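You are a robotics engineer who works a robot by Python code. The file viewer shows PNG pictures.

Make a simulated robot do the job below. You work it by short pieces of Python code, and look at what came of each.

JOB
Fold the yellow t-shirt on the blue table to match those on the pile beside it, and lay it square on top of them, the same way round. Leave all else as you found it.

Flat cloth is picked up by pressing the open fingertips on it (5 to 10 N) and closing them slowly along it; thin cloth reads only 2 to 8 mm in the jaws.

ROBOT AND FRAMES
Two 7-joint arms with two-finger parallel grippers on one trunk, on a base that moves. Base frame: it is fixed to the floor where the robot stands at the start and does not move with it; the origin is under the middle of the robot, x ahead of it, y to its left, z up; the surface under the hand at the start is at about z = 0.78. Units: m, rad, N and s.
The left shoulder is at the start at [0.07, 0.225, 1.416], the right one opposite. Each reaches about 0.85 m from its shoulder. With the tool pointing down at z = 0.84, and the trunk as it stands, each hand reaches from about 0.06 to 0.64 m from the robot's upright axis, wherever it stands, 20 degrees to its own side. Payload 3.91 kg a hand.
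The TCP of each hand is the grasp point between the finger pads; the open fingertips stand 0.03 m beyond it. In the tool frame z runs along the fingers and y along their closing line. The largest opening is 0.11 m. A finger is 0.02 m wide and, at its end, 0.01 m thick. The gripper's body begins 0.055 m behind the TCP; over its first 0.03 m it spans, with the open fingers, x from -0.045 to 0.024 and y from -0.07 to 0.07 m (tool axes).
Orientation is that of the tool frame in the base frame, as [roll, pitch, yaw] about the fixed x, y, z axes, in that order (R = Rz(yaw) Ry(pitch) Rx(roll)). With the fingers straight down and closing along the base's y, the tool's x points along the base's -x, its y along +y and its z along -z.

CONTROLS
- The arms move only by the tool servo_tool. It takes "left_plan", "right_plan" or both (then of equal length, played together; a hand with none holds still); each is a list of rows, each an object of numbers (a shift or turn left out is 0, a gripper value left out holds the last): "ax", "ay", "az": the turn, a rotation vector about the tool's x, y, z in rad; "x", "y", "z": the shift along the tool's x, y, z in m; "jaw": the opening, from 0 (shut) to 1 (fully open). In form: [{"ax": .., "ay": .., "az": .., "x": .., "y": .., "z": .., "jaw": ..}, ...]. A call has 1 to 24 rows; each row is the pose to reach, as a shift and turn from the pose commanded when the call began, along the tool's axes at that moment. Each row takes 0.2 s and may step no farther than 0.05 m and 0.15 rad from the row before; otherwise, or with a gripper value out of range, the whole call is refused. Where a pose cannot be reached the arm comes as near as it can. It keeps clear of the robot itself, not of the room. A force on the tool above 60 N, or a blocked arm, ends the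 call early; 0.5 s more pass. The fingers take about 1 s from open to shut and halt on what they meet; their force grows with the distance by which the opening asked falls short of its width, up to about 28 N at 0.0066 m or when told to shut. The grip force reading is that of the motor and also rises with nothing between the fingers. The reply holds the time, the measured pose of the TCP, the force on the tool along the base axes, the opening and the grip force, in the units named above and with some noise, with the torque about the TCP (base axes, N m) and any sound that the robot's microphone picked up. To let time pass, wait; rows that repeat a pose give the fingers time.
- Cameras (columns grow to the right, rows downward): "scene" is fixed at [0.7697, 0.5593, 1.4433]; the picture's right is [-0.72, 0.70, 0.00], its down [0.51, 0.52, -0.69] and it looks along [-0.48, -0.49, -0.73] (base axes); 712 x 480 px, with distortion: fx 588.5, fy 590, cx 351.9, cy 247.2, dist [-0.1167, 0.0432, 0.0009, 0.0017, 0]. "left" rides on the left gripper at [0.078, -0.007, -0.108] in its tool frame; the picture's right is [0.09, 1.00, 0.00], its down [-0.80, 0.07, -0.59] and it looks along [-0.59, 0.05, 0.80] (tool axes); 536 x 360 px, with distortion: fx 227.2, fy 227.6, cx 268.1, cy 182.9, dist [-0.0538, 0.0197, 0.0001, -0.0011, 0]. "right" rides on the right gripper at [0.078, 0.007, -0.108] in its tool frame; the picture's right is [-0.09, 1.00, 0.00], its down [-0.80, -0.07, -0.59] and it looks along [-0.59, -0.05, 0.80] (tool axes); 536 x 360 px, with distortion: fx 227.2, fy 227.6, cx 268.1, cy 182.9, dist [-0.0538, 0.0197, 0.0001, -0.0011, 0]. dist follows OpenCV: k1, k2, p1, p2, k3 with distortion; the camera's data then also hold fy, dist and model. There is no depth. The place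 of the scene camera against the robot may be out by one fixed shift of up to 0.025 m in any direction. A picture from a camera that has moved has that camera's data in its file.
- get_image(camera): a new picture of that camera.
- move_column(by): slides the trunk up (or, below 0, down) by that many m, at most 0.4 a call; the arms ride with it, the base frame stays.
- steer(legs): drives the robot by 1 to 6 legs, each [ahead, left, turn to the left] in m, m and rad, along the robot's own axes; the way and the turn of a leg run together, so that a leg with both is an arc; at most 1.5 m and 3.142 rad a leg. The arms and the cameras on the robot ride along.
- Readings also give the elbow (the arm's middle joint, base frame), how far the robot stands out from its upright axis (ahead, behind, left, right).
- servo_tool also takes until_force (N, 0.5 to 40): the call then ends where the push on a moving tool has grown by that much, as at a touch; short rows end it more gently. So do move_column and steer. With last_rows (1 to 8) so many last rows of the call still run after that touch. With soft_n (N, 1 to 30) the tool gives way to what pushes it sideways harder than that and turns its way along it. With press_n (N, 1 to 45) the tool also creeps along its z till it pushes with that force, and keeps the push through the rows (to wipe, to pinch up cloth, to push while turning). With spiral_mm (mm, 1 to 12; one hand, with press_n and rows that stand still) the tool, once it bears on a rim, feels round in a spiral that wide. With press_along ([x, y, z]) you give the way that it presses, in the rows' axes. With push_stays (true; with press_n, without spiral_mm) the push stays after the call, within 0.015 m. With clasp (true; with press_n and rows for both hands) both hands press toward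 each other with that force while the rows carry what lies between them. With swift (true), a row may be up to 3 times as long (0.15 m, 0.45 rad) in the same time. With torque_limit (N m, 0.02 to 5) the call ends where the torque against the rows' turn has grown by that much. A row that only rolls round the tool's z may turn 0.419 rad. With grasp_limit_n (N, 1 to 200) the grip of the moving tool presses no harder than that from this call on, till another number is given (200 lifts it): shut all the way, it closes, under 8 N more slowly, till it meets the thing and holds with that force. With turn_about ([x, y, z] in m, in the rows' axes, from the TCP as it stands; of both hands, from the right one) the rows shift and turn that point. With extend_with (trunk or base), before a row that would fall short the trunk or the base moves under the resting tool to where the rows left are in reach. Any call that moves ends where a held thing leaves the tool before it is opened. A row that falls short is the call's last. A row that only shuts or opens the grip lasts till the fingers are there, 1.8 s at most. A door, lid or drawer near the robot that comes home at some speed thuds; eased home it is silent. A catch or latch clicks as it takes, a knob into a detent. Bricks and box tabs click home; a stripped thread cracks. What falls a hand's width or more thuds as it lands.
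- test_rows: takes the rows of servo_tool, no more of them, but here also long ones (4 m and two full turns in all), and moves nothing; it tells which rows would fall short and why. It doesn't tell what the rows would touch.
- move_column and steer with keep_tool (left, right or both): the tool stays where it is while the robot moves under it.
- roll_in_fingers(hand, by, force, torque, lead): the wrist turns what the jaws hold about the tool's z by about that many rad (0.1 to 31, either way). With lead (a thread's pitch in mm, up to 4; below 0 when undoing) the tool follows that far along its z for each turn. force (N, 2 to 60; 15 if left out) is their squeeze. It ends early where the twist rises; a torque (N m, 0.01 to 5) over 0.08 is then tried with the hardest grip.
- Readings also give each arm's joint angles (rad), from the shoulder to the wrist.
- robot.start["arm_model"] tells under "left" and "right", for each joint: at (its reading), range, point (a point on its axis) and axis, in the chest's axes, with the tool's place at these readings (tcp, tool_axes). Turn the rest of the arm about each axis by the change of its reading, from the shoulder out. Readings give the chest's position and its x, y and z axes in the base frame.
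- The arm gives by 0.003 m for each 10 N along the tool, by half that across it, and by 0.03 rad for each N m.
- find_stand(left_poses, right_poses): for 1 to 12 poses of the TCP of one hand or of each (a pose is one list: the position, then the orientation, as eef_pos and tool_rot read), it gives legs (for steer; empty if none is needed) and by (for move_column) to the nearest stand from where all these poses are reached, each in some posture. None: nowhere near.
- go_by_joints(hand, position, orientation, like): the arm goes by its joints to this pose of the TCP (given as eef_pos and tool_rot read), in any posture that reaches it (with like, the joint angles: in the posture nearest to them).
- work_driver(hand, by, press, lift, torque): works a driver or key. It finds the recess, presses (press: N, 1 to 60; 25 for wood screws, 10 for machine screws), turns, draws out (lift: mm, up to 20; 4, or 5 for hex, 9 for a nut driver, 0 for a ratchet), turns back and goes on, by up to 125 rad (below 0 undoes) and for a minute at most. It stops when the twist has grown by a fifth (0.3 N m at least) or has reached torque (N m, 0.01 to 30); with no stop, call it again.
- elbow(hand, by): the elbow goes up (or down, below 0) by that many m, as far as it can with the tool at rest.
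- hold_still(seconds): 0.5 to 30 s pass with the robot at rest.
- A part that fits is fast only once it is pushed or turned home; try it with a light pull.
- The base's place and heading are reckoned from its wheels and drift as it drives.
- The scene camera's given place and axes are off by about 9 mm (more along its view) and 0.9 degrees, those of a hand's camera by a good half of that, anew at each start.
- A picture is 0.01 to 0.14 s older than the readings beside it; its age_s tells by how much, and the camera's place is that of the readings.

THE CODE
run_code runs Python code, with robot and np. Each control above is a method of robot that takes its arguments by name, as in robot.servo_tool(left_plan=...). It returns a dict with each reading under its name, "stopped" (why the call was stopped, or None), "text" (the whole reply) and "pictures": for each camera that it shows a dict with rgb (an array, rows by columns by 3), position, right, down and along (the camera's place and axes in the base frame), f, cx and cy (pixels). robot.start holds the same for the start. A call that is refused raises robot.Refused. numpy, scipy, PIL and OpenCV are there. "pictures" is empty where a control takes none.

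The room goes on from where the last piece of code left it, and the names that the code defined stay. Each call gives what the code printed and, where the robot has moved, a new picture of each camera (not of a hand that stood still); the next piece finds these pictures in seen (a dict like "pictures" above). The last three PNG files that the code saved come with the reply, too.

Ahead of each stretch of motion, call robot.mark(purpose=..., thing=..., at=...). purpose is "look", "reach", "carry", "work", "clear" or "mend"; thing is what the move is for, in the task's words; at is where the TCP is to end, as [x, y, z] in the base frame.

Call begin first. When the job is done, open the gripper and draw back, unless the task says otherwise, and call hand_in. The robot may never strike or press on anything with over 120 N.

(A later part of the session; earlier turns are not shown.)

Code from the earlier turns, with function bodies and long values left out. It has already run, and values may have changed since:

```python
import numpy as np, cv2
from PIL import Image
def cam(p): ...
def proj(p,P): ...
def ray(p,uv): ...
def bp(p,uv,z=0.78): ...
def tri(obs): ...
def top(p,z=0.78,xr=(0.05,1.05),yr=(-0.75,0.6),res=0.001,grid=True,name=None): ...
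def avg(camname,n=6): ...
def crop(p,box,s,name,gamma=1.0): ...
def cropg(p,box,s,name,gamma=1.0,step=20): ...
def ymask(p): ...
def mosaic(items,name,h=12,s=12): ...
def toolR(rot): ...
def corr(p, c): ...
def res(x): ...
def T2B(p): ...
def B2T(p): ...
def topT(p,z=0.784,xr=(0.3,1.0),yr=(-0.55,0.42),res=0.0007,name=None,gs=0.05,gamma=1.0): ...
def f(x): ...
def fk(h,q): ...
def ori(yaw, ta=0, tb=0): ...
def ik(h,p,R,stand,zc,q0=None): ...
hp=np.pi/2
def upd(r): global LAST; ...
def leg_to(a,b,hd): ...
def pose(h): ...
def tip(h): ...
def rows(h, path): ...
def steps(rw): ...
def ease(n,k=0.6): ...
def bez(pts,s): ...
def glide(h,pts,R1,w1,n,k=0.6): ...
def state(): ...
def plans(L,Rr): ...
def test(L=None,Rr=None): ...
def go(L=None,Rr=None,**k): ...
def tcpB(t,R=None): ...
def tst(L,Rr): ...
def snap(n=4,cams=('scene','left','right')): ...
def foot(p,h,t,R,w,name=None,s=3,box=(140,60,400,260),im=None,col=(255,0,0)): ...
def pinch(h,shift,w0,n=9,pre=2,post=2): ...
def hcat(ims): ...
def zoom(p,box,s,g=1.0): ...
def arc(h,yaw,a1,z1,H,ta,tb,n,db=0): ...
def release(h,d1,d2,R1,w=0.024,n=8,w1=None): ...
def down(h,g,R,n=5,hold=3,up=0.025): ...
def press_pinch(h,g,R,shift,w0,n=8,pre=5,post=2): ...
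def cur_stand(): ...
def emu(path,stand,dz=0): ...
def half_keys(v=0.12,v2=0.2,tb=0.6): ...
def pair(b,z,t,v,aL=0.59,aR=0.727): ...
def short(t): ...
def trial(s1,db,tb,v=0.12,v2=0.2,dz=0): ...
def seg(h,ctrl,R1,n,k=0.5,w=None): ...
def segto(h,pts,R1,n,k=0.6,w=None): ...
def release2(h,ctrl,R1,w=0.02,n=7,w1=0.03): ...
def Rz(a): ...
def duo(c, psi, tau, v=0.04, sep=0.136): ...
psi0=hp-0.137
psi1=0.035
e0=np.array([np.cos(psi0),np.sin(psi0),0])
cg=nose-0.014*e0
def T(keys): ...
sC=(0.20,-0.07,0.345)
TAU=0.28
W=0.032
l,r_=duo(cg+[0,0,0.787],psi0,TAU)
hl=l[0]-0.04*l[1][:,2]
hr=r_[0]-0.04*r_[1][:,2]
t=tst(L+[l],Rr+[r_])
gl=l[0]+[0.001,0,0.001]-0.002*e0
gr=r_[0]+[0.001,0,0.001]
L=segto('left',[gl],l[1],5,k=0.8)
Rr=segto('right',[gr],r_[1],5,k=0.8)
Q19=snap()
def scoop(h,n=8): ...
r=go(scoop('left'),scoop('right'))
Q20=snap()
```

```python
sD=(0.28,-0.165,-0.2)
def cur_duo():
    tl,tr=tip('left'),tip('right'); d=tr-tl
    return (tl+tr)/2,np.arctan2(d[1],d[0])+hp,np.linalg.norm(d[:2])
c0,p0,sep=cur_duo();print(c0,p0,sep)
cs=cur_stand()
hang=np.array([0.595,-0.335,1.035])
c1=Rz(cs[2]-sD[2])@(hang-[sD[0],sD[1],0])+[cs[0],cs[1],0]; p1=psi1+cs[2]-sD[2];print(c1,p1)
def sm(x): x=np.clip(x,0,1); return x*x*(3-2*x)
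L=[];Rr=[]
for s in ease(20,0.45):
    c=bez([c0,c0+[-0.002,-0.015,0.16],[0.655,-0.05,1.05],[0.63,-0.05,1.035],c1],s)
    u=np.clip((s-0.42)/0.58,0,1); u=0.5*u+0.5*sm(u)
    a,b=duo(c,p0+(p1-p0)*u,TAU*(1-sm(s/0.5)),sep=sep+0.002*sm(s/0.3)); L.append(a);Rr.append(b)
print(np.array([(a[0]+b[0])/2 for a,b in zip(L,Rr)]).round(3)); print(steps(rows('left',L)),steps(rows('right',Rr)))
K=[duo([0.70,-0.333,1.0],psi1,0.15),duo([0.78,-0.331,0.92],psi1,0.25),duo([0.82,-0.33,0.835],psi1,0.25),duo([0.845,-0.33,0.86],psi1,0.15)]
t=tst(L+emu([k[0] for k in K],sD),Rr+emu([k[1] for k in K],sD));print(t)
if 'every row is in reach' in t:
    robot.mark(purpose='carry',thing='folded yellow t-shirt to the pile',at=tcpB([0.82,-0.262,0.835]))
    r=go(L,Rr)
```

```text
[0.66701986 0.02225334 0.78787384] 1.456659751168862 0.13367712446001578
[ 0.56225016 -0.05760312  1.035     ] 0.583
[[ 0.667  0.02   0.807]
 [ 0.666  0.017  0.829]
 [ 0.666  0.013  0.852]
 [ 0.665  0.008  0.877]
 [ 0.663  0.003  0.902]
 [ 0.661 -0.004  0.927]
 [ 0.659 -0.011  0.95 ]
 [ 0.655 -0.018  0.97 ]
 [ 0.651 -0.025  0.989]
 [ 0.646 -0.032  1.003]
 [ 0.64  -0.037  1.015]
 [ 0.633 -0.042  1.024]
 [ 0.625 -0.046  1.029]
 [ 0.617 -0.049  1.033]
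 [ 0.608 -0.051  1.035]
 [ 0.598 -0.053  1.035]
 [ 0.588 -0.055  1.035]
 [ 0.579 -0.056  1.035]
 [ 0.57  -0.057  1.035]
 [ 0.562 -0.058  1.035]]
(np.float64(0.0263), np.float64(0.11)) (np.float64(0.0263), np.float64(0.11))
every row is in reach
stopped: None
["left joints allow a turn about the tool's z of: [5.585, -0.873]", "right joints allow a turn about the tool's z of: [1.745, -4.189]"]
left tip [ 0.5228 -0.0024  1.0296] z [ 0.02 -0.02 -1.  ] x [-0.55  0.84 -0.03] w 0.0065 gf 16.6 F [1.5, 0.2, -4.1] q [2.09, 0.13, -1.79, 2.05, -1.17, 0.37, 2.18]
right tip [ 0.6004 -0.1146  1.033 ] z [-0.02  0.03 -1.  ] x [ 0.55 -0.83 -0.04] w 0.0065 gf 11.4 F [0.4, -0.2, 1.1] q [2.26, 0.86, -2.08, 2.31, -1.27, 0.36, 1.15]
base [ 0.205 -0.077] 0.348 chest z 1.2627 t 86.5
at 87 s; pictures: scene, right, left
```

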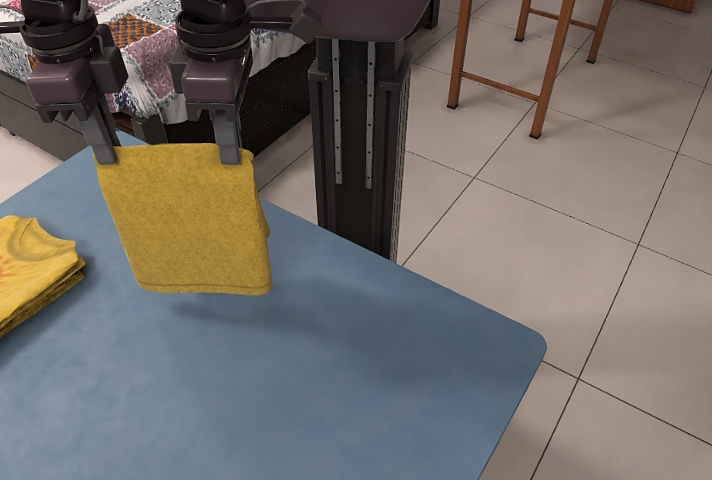

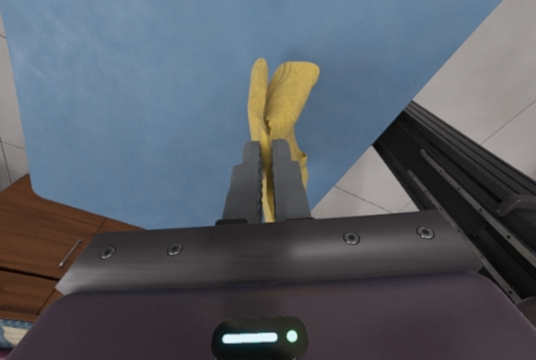

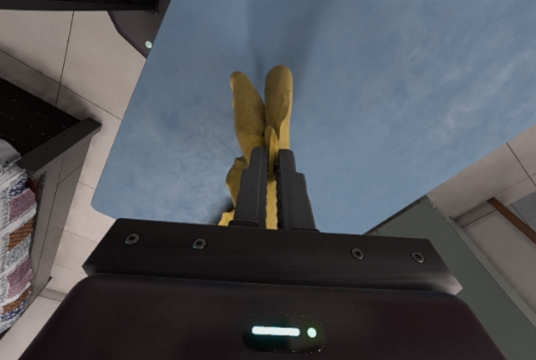

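```python
Q21=snap()
X,e=tri([(Q21['left'],np.array((279,68))),(Q21['scene'],np.array((270,293)))]);print('hem L',B2T(X).round(3),e)
X,e=tri([(Q21['right'],np.array((260,60))),(Q21['scene'],np.array((140,289)))]);print('hem R',B2T(X).round(3),e)
leg=leg_to(*sD);print(leg)
r=upd(robot.steer(legs=[leg]));print(r['stopped']);state()
Q22=snap()
crop(Q22['scene'],(0,40,200,340),4,'c1.png',0.8)
cropg(Q22['left'],(150,0,450,230),4,'c2.png',0.8,step=10)
cropg(Q22['right'],(90,0,390,230),4,'c3.png',0.8,step=10)
```

```text
hem L [0.522 0.018 0.806] [array([ 0.1, -0.8]), array([-0.8, -0.1])]
hem R [ 0.62  -0.128  0.817] [array([-1.4, -1.7]), array([ 1.8, -1.2])]
[0.06931366836413455, -0.09489446117189292, -0.548]
None
left tip [ 0.586  -0.2666  1.0303] z [ 0.   -0.03 -1.  ] x [-0.03  1.   -0.03] w 0.0065 gf 16.7 F [1.2, -0.3, -4.3] q [2.09, 0.13, -1.79, 2.05, -1.17, 0.37, 2.18]
right tip [ 0.5926 -0.4019  1.0328] z [-0.    0.04 -1.  ] x [ 0.04 -1.   -0.04] w 0.0065 gf 10.9 F [0.6, -1.5, 1.6] q [2.26, 0.86, -2.08, 2.31, -1.27, 0.36, 1.16]
base [ 0.274 -0.161] -0.207 chest z 1.2628 t 91.1
at 93 s; pictures: scene, right, left, c1.png, c2.png, c3.png
```

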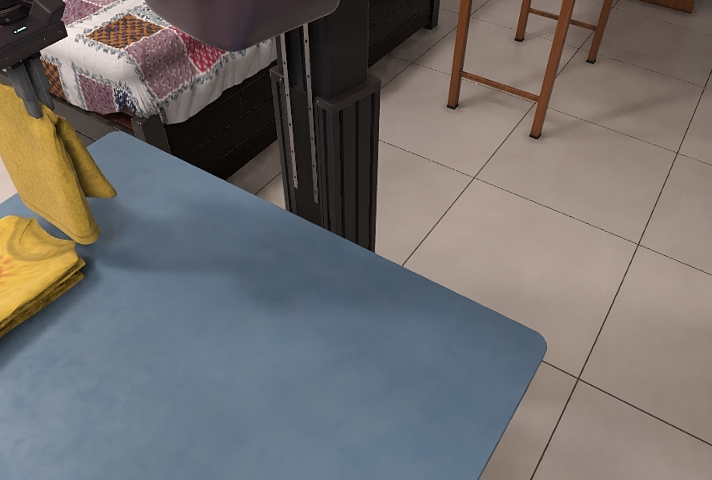

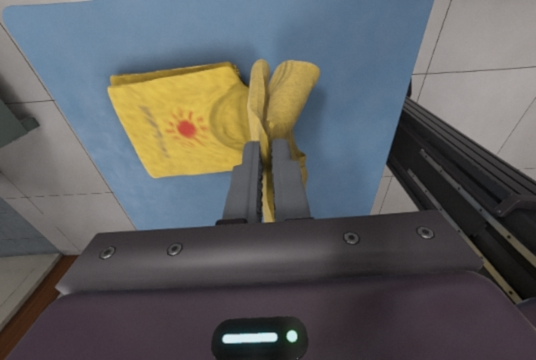

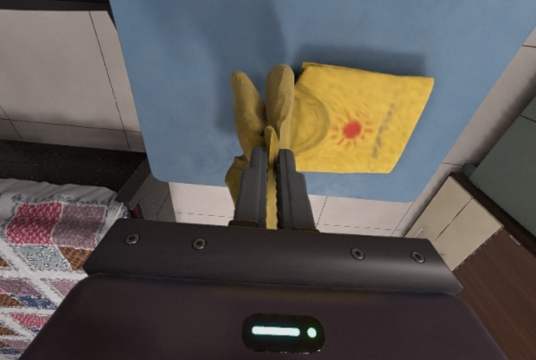

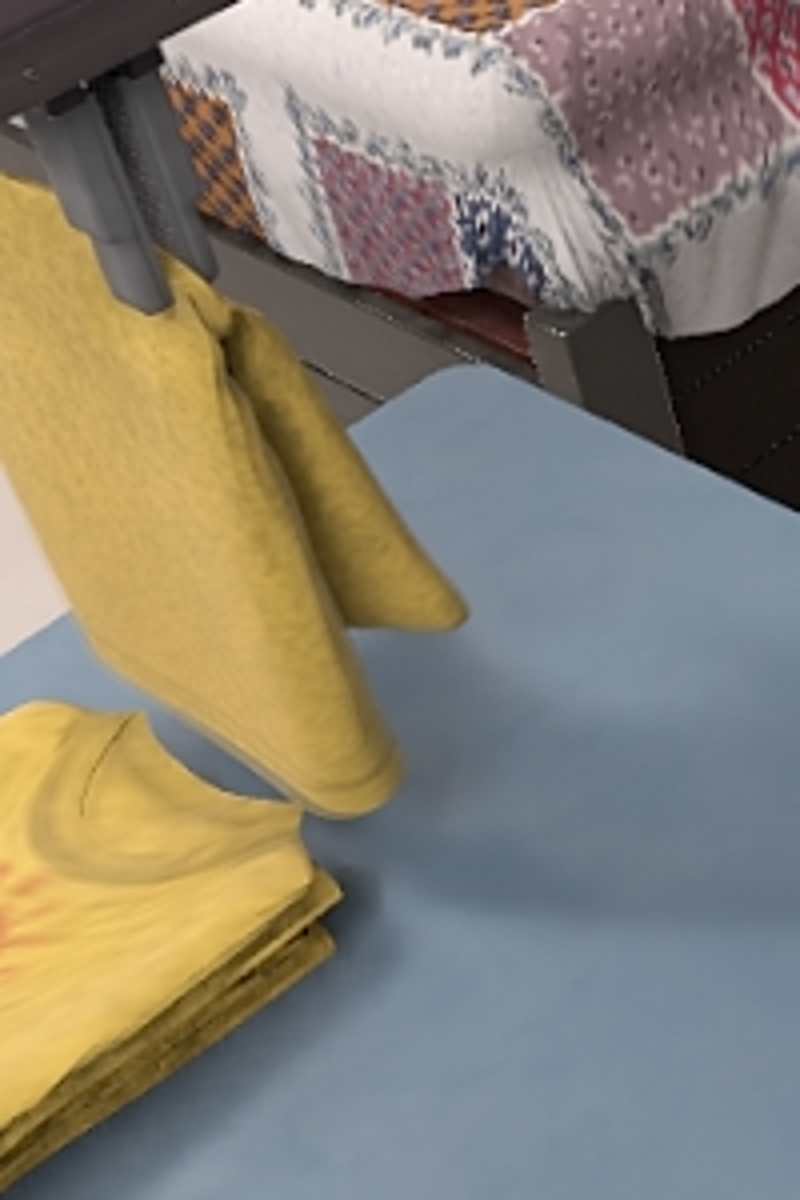

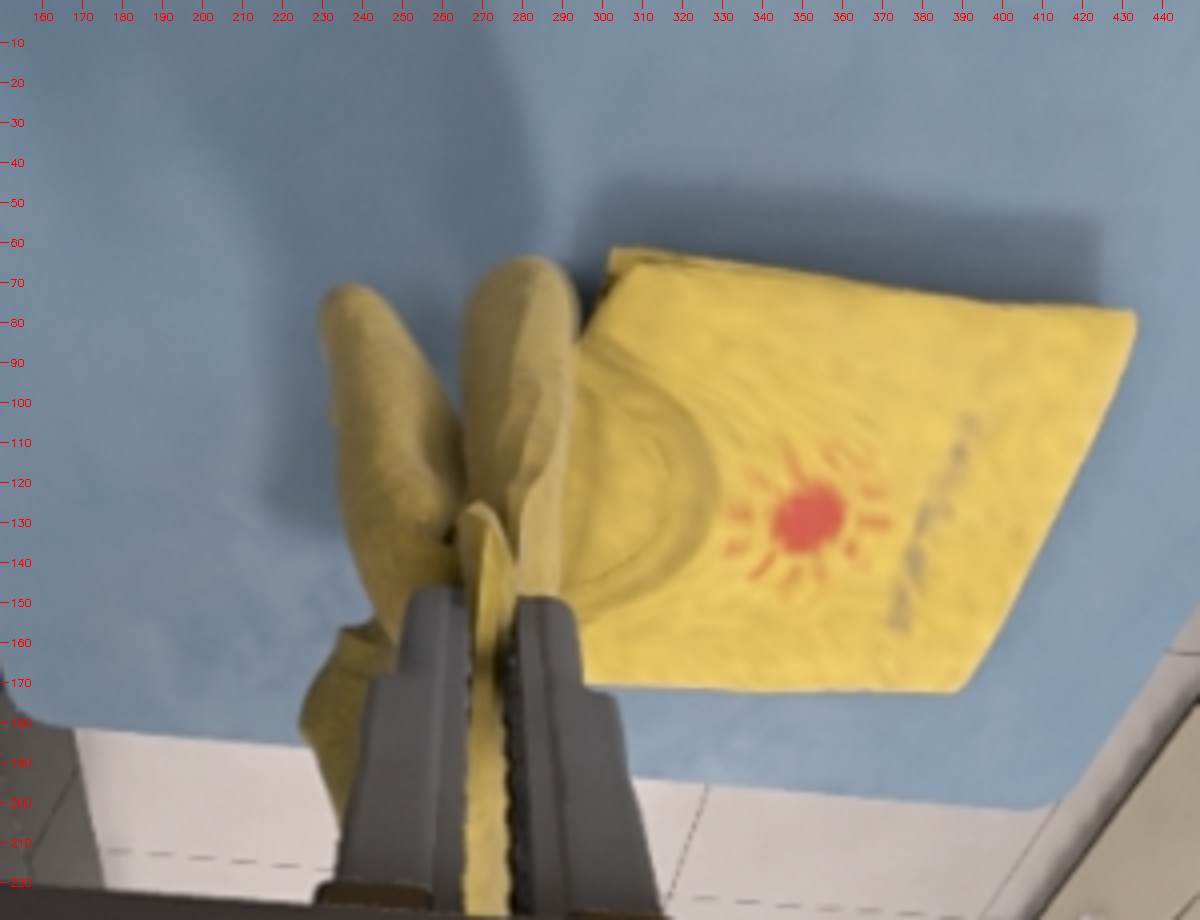

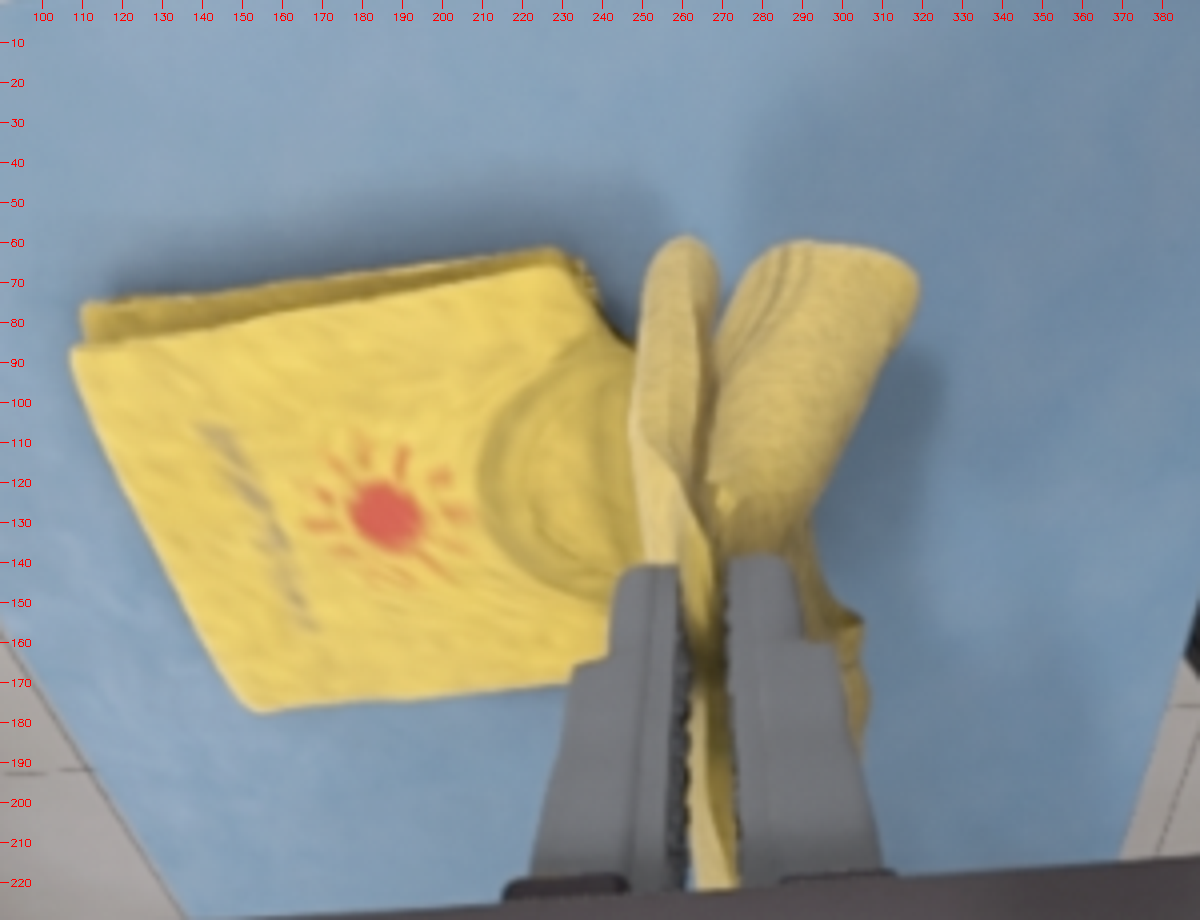

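```python
for n,o in dict(hemL=dict(left=(281,66),scene=(97,238)),shL=dict(left=(236,72),scene=(116,193)),hemR=dict(right=(260,60),scene=(24,203)),
  pFL=dict(left=(433,78),right=(153,176)),pFR=dict(left=(388.5,171.5),right=(107,87.5)),psun=dict(left=(351.5,128.5),right=(186,128.5)),pshL=dict(left=(309,66),scene=(77.5,259)),pshR=dict(right=(230,66),scene=(8,214.5)),phemL=dict(left=(302.5,62),scene=(85,263)),foldL=dict(left=(269,126),scene=(57,119))).items():
    X,e=tri([(Q22[c],np.array(u)) for c,u in o.items()]);print(n,B2T(X).round(3),e)
for z in (0.80,0.81,0.82,0.83,0.84,0.85,0.86):
    print(z,[B2T(bp(Q22[c],[u],z)[0]).round(3)[:2].tolist() for c,u in (('scene',(97,238)),('left',(281,66)),('scene',(116,193)),('left',(236,72)),('right',(260,60)),('right',(316,68)))])
Image.fromarray(hcat([topT(Q22['left'],z=0.813,xr=(0.5,0.9),yr=(-0.5,-0.17),res=0.0005),topT(Q22['right'],z=0.813,xr=(0.5,0.9),yr=(-0.5,-0.17),res=0.0005)])).save('c3.png')
```

```text
hemL [ 0.598 -0.244  0.83 ] [array([0.5, 0.4]), array([ 0.6, -0.1])]
shL [ 0.542 -0.25   0.872] [array([0.2, 0.1]), array([ 0.1, -0.1])]
hemR [ 0.606 -0.425  0.817] [array([-3.3, -0.9]), array([ 2.8, -1.4])]
pFL [ 0.824 -0.232  0.816] [array([0.4, 0.1]), array([ 0.2, -0.1])]
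pFR [ 0.832 -0.401  0.818] [array([0.7, 0.3]), array([ 1. , -0.2])]
psun [ 0.732 -0.326  0.815] [array([0.8, 0.2]), array([ 0.7, -0.2])]
pshL [ 0.638 -0.241  0.823] [array([1., 1.]), array([ 1.4, -0.2])]
pshR [ 0.643 -0.419  0.822] [array([0., 0.]), array([-0.1, -0. ])]
phemL [ 0.631 -0.24   0.808] [array([1.3, 1.2]), array([ 1.8, -0.3])]
foldL [ 0.582 -0.246  1.028] [array([1.1, 1. ]), array([ 0.8, -0. ])]
0.8 [[0.586, -0.276], [0.6, -0.249], [0.5, -0.333], [0.534, -0.266], [0.602, -0.42], [0.519, -0.405]]
0.81 [[0.59, -0.266], [0.599, -0.248], [0.505, -0.322], [0.535, -0.263], [0.601, -0.422], [0.521, -0.407]]
0.82 [[0.595, -0.255], [0.598, -0.246], [0.511, -0.31], [0.536, -0.261], [0.601, -0.424], [0.523, -0.41]]
0.83 [[0.599, -0.245], [0.597, -0.244], [0.517, -0.299], [0.537, -0.259], [0.601, -0.425], [0.525, -0.412]]
0.84 [[0.604, -0.234], [0.597, -0.242], [0.523, -0.287], [0.538, -0.257], [0.601, -0.427], [0.527, -0.414]]
0.85 [[0.608, -0.223], [0.596, -0.24], [0.529, -0.276], [0.539, -0.255], [0.6, -0.429], [0.528, -0.416]]
0.86 [[0.613, -0.213], [0.595, -0.239], [0.535, -0.264], [0.54, -0.252], [0.6, -0.431], [0.53, -0.418]]
at 93 s; pictures: c3.png
```

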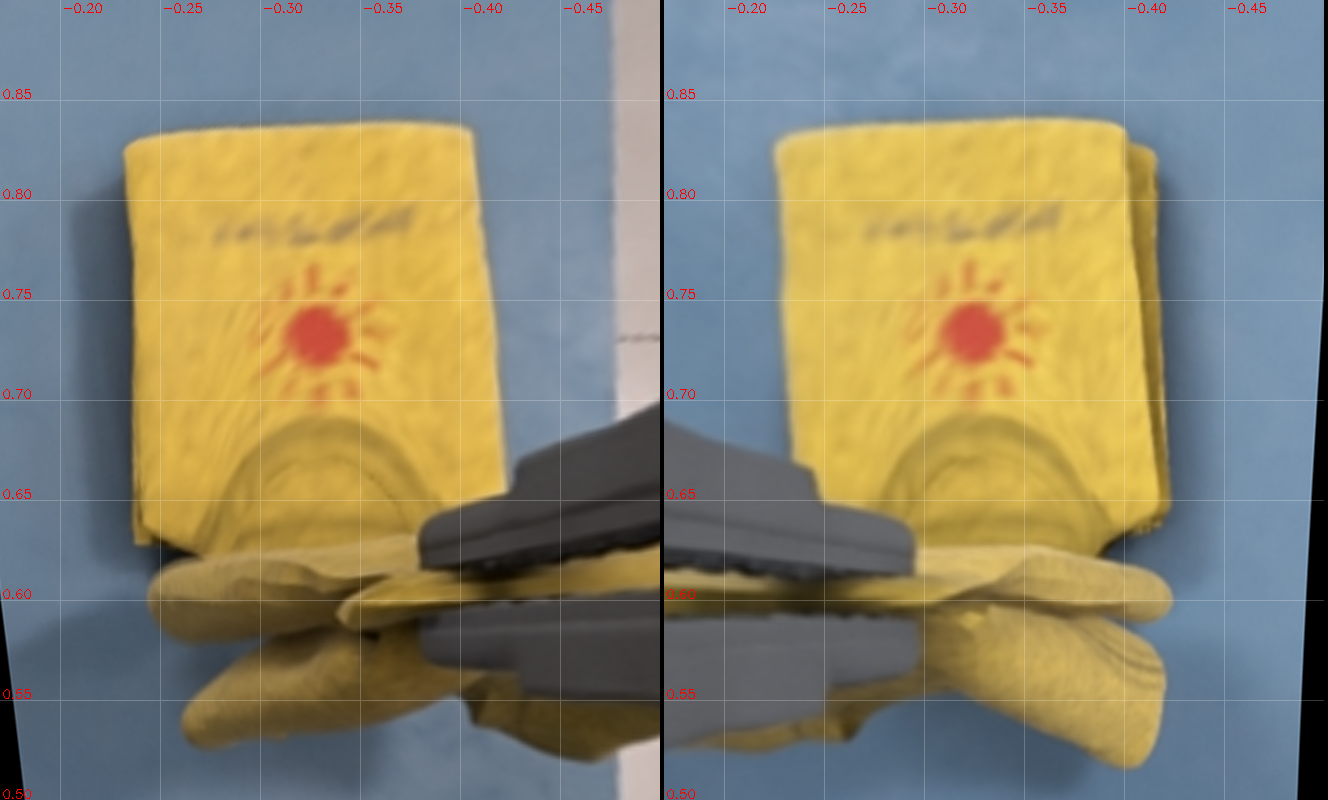

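```python
psi1=0.055
def on_axis(a,z): return np.array([a,-0.325+(a-0.732)*np.tan(psi1),z])
def duopath(ctrl,psi,tau0,tau1,n,k=0.6):
    c0,p0,sep=cur_duo(); L=[];R=[]
    for s in ease(n,k):
        a,b=duo(bez([c0]+list(ctrl),s),p0+(psi-p0)*sm(s*1.5),tau0+(tau1-tau0)*sm(s),sep=0.136); L.append(a);R.append(b)
    return L,R
L,Rr=duopath([on_axis(0.63,1.015),on_axis(0.69,0.975),on_axis(0.755,0.905)],psi1,0,0.3,12)
print(np.array([(a[0]+b[0])/2 for a,b in zip(L,Rr)]).round(3))
for tau in (0.4,0.3,0.25,0.2):
    K=[duo(on_axis(0.79,0.86),psi1,tau),duo(on_axis(0.822,0.832),psi1,tau),duo(on_axis(0.848,0.85),psi1,tau*0.5)]
    t=tst(L+[k[0] for k in K],Rr+[k[1] for k in K]);print(tau,short(t))
t=tst(L,Rr);print(t)
if 'every row is in reach' in t:
    r=go(L,Rr)
    Q23=snap()
    crop(Q23['scene'],(0,140,160,360),5,'c1.png',0.8)
    cropg(Q23['left'],(90,20,390,230),4,'c2.png',0.8,step=10)
    cropg(Q23['right'],(150,20,450,230),4,'c3.png',0.8,step=10)
```

```text
[[ 0.595 -0.334  1.029]
 [ 0.603 -0.333  1.025]
 [ 0.614 -0.332  1.02 ]
 [ 0.628 -0.331  1.012]
 [ 0.645 -0.33   1.001]
 [ 0.663 -0.329  0.988]
 [ 0.682 -0.328  0.973]
 [ 0.701 -0.327  0.957]
 [ 0.719 -0.326  0.941]
 [ 0.734 -0.325  0.926]
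 [ 0.747 -0.324  0.914]
 [ 0.755 -0.324  0.905]]
0.4 left hand would fall short: row 14, 15 (row 14: the arm would meet the other arm; short by 0.027 m and 0.0 rad | right hand would fall short: row 13, 14, 15 (row 13: joint 3 at its end (1 is at the shoulder); short by 0.016 m and 0.035 rad
0.3 right hand would fall short: row 14 (row 14: joint 3 at its end (1 is at the shoulder); short by 0.028 m and 0.0 rad
0.25 right hand would fall short: row 14 (row 14: joint 3 at its end (1 is at the shoulder); short by 0.01 m and 0.0 rad
0.2 every row is in reach
every row is in reach
stopped: None
["left joints allow a turn about the tool's z of: [4.887, -1.745]", "right joints allow a turn about the tool's z of: [2.443, -3.84]"]
left tip [ 0.7518 -0.2572  0.9051] z [-0.29 -0.06 -0.95] x [-0.06  1.   -0.04] w 0.0065 gf 16.6 F [0.0, -0.1, -4.1] q [1.78, 0.07, -2.18, 1.26, -1.03, 0.66, 1.5]
right tip [ 0.7596 -0.3938  0.904 ] z [-0.29  0.03 -0.96] x [ 0.05 -1.   -0.04] w 0.0065 gf 10.6 F [1.0, -0.7, 2.3] q [1.78, 0.15, -2.31, 1.15, -1.21, 0.7, 0.68]
base [ 0.274 -0.161] -0.207 chest z 1.2628 t 96.0
at 96 s; pictures: scene, right, left, c1.png, c2.png, c3.png
```

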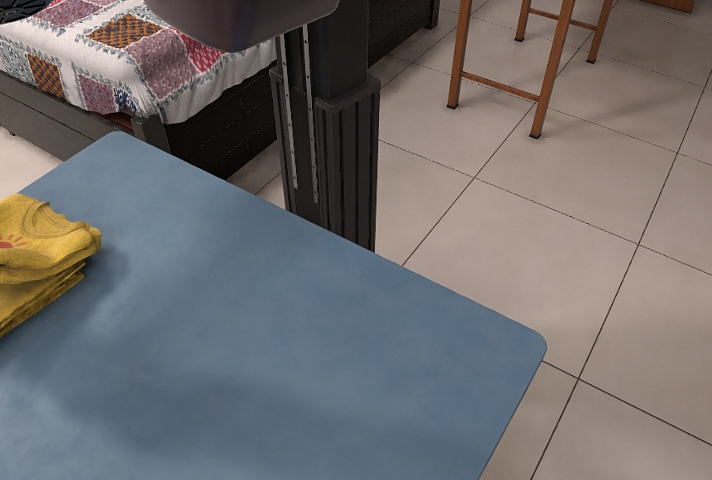

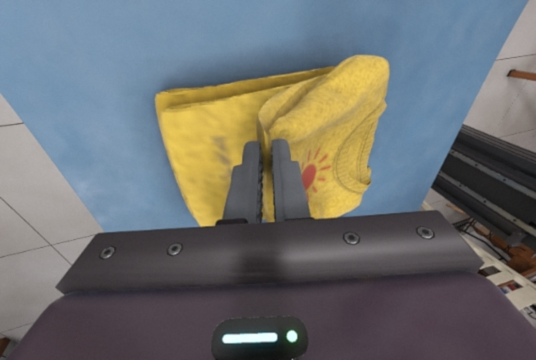

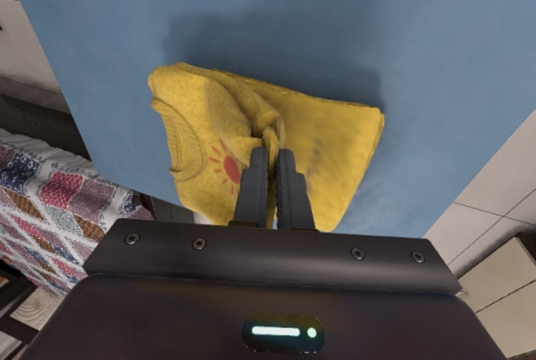

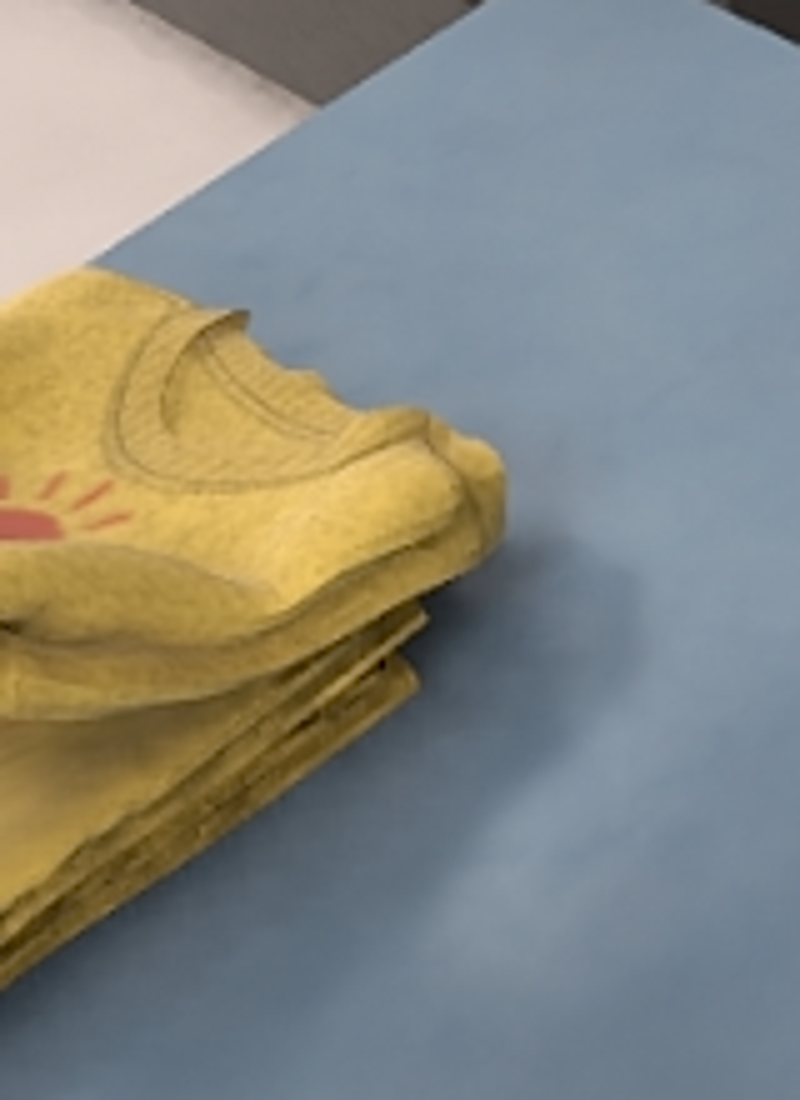

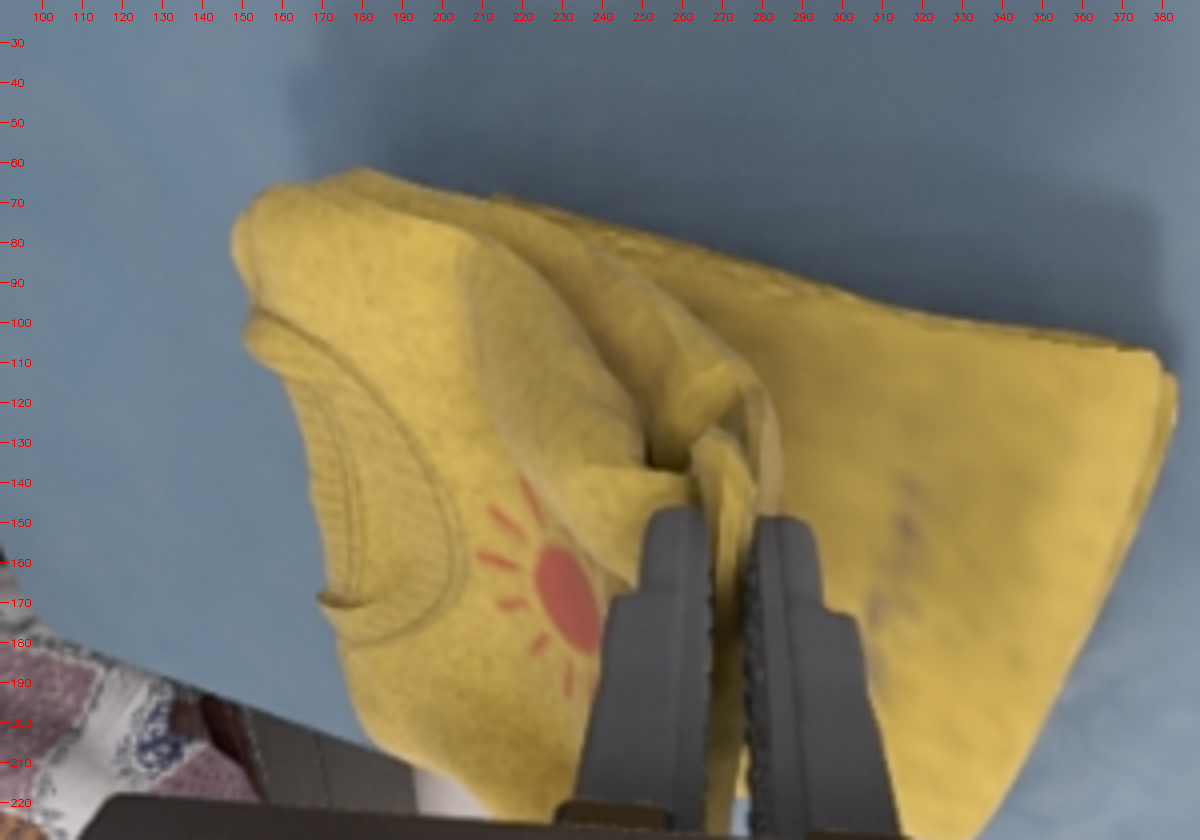

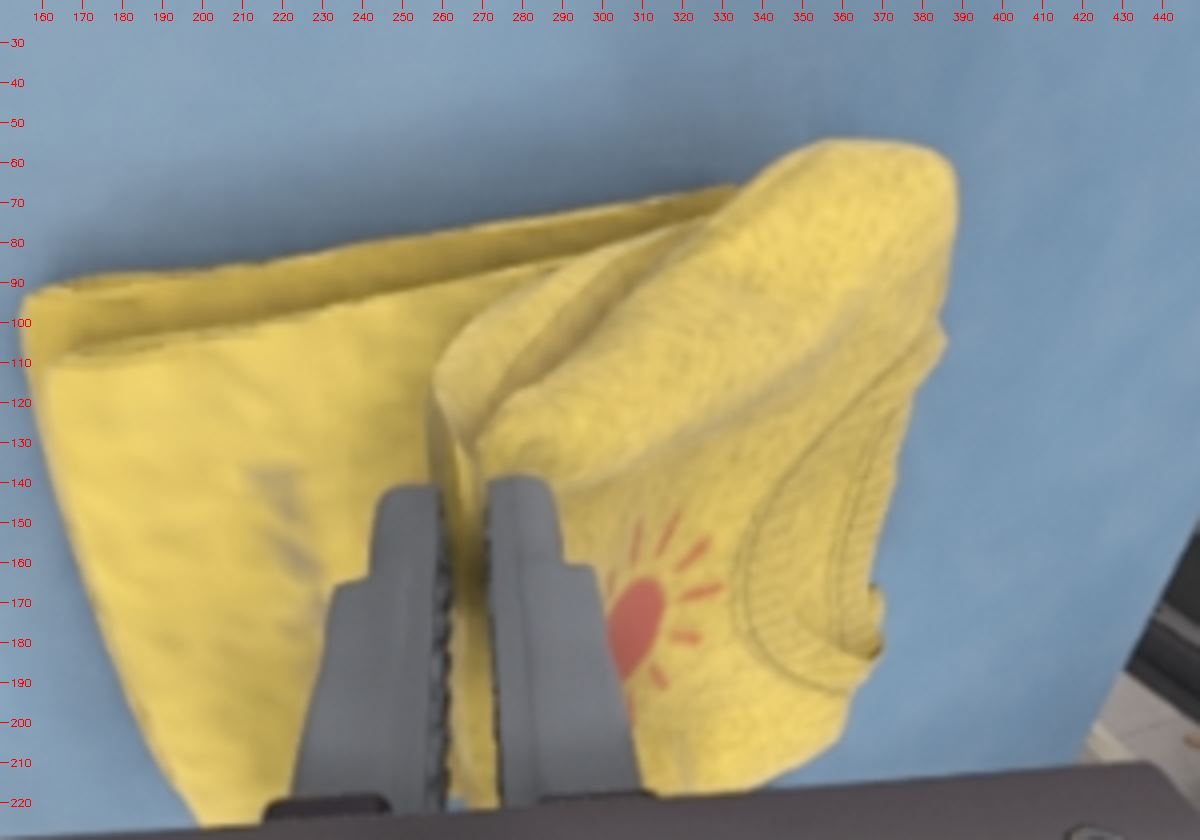

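```python
L,Rr=duopath([on_axis(0.778,0.872),on_axis(0.798,0.842),on_axis(0.82,0.836)],psi1,0.3,0.18,8,k=0.7)
print(np.array([(a[0]+b[0])/2 for a,b in zip(L,Rr)]).round(3))
t=tst(L,Rr);print(t)
if 'every row is in reach' in t:
    r=go(L,Rr)
    Q24=snap()
    crop(Q24['scene'],(0,140,160,360),5,'c1.png',0.8)
    Image.fromarray(hcat([zoom(Q24['left'],(60,30,340,230),3,0.8),zoom(Q24['right'],(200,30,480,230),3,0.9)])).save('c2.png')
    Image.fromarray(hcat([topT(Q24['left'],z=0.825,xr=(0.55,0.9),yr=(-0.5,-0.17),res=0.0005),topT(Q24['right'],z=0.825,xr=(0.55,0.9),yr=(-0.5,-0.17),res=0.0005)])).save('c3.png')
```

```text
[[ 0.76  -0.325  0.898]
 [ 0.767 -0.324  0.888]
 [ 0.777 -0.323  0.874]
 [ 0.788 -0.322  0.86 ]
 [ 0.799 -0.321  0.849]
 [ 0.808 -0.321  0.841]
 [ 0.816 -0.32   0.837]
 [ 0.82  -0.32   0.836]]
every row is in reach
stopped: None
["left joints allow a turn about the tool's z of: [4.538, -1.047]", "right joints allow a turn about the tool's z of: [2.793, -3.665]"]
left tip [ 0.8167 -0.2522  0.8371] z [-0.18 -0.05 -0.98] x [-0.06  1.   -0.04] w 0.0068 gf 17.5 F [-1.6, -1.2, 0.4] q [1.59, -0.04, -2.24, 0.92, -1.02, 0.58, 1.32]
right tip [ 0.8235 -0.3875  0.837 ] z [-0.19  0.03 -0.98] x [ 0.05 -1.   -0.04] w 0.0065 gf 11.3 F [0.3, -1.1, 4.1] q [1.54, -0.04, -2.35, 0.67, -1.16, 0.7, 0.53]
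base [ 0.274 -0.161] -0.207 chest z 1.2625 t 98.2
at 98 s; pictures: scene, right, left, c1.png, c2.png, c3.png
```

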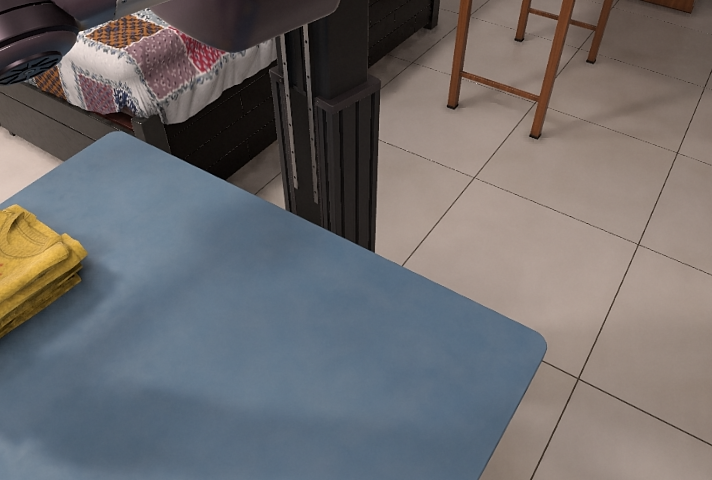

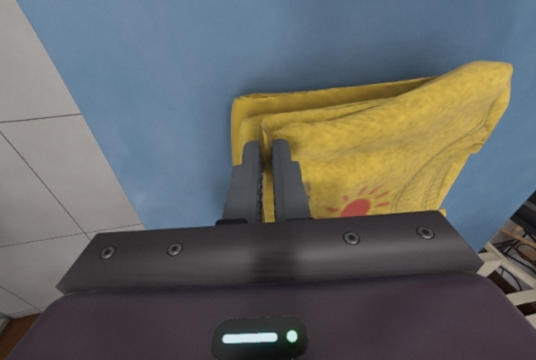

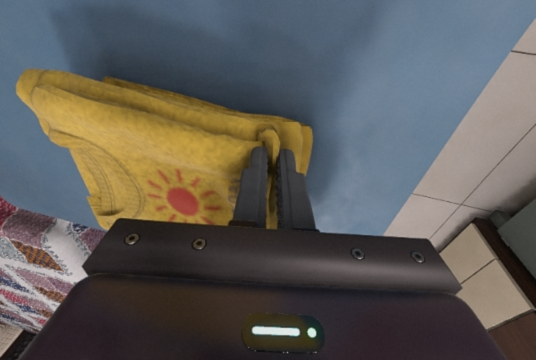

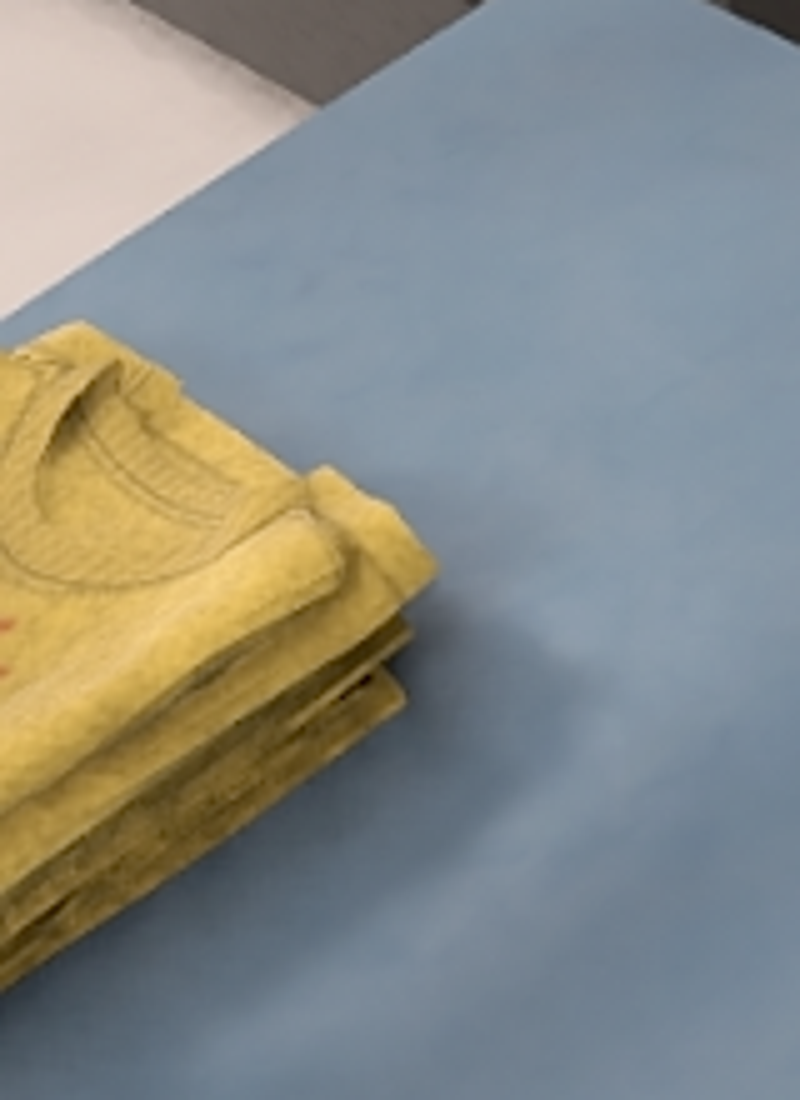

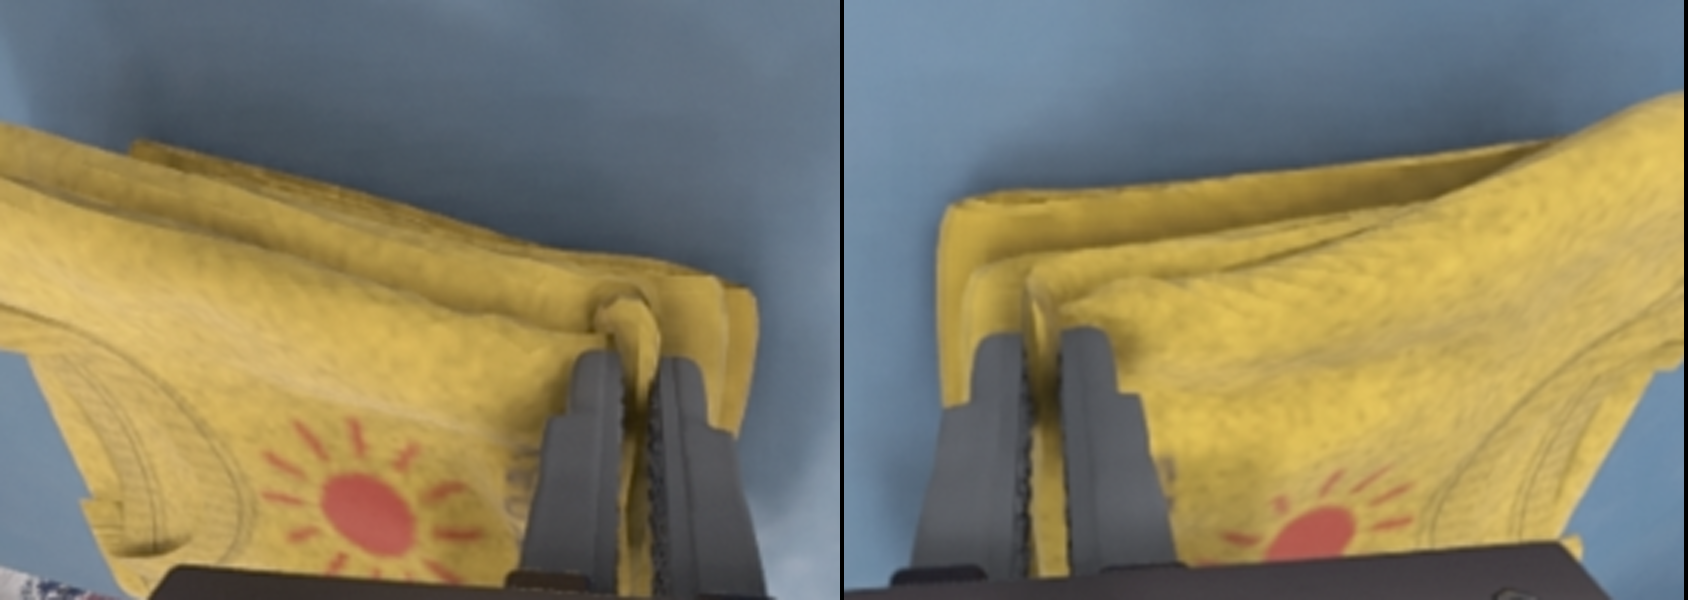

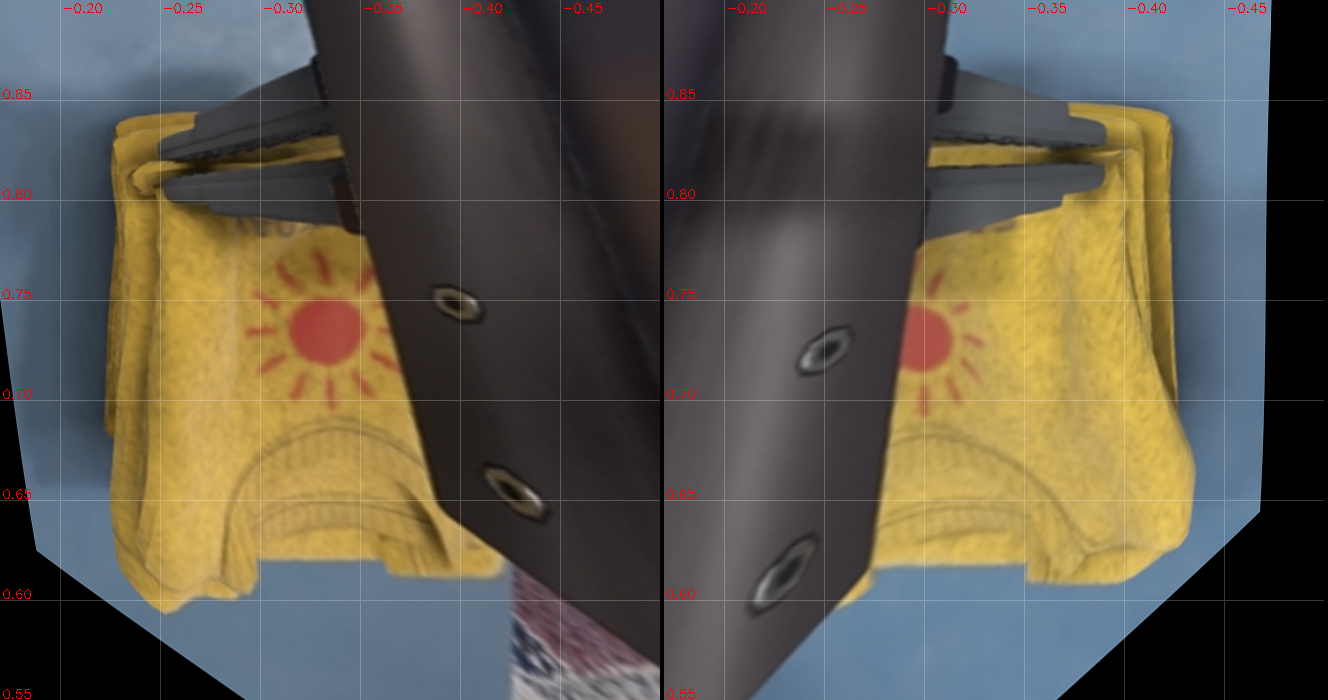

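```python
c0,p0,sep=cur_duo()
L=[];Rr=[]
for w in (0.014,0.022,0.022):
    L.append((tip('left'),pose('left')[1],w));Rr.append((tip('right'),pose('right')[1],w))
n=13
for s in ease(n,0.6):
    c=bez([c0,c0+[0.045,0.002,0.008],c0+[0.04,0,0.09],[0.78,-0.322,0.99],[0.73,-0.325,1.0]],s)
    a,b=duo(c,psi1,0.18*(1-sm(s/0.35)),sep=0.136+0.09*sm((s-0.3)/0.7))
    w=0.022 if s<0.35 else 0.11
    L.append((a[0],a[1],w));Rr.append((b[0],b[1],w))
print(np.array([(a[0]+b[0])/2 for a,b in zip(L,Rr)]).round(3));print(steps(rows('left',L)),steps(rows('right',Rr)))
t=tst(L,Rr);print(t)
if 'every row is in reach' in t:
    robot.mark(purpose='clear',thing='folded yellow t-shirt on the pile',at=tcpB(L[-1][0]))
    r=go(L,Rr)
    Q25=snap(6)
    crop(Q25['scene'],(0,140,160,360),5,'c1.png',0.8)
    Image.fromarray(hcat([zoom(Q25['left'],(150,50,390,230),4,0.8),zoom(Q25['right'],(150,50,390,230),4,0.9)])).save('c2.png')
    Image.fromarray(hcat([topT(Q25['left'],z=0.83,xr=(0.55,0.9),yr=(-0.5,-0.17),res=0.0005),topT(Q25['right'],z=0.83,xr=(0.55,0.9),yr=(-0.5,-0.17),res=0.0005)])).save('c3.png')
```

```text
[[ 0.82  -0.32   0.837]
 [ 0.82  -0.32   0.837]
 [ 0.82  -0.32   0.837]
 [ 0.827 -0.32   0.839]
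 [ 0.835 -0.319  0.844]
 [ 0.841 -0.319  0.853]
 [ 0.845 -0.319  0.868]
 [ 0.844 -0.319  0.887]
 [ 0.837 -0.32   0.91 ]
 [ 0.823 -0.321  0.933]
 [ 0.806 -0.321  0.954]
 [ 0.786 -0.322  0.972]
 [ 0.767 -0.323  0.985]
 [ 0.75  -0.324  0.993]
 [ 0.738 -0.325  0.998]
 [ 0.73  -0.325  1.   ]]
(np.float64(0.0295), np.float64(0.062)) (np.float64(0.0294), np.float64(0.062))
every row is in reach
stopped: None
["left joints allow a turn about the tool's z of: [5.061, -1.222]", "right joints allow a turn about the tool's z of: [2.269, -3.84]"]
left tip [ 0.7228 -0.2132  0.9988] z [ 0.01 -0.04 -1.  ] x [-0.05  1.   -0.04] w 0.1102 gf 0.1 F [2.0, -0.1, -3.5] q [1.99, 0.35, -1.96, 1.82, -1.2, 0.3, 1.72]
right tip [ 0.7345 -0.4388  0.9983] z [ 0.    0.04 -1.  ] x [ 0.06 -1.   -0.04] w 0.1102 gf 0.0 F [2.0, -0.8, 0.4] q [1.99, 0.64, -2.05, 1.71, -1.28, 0.32, 0.77]
base [ 0.274 -0.161] -0.207 chest z 1.2625 t 102.3
at 102 s; pictures: scene, right, left, c1.png, c2.png, c3.png
```

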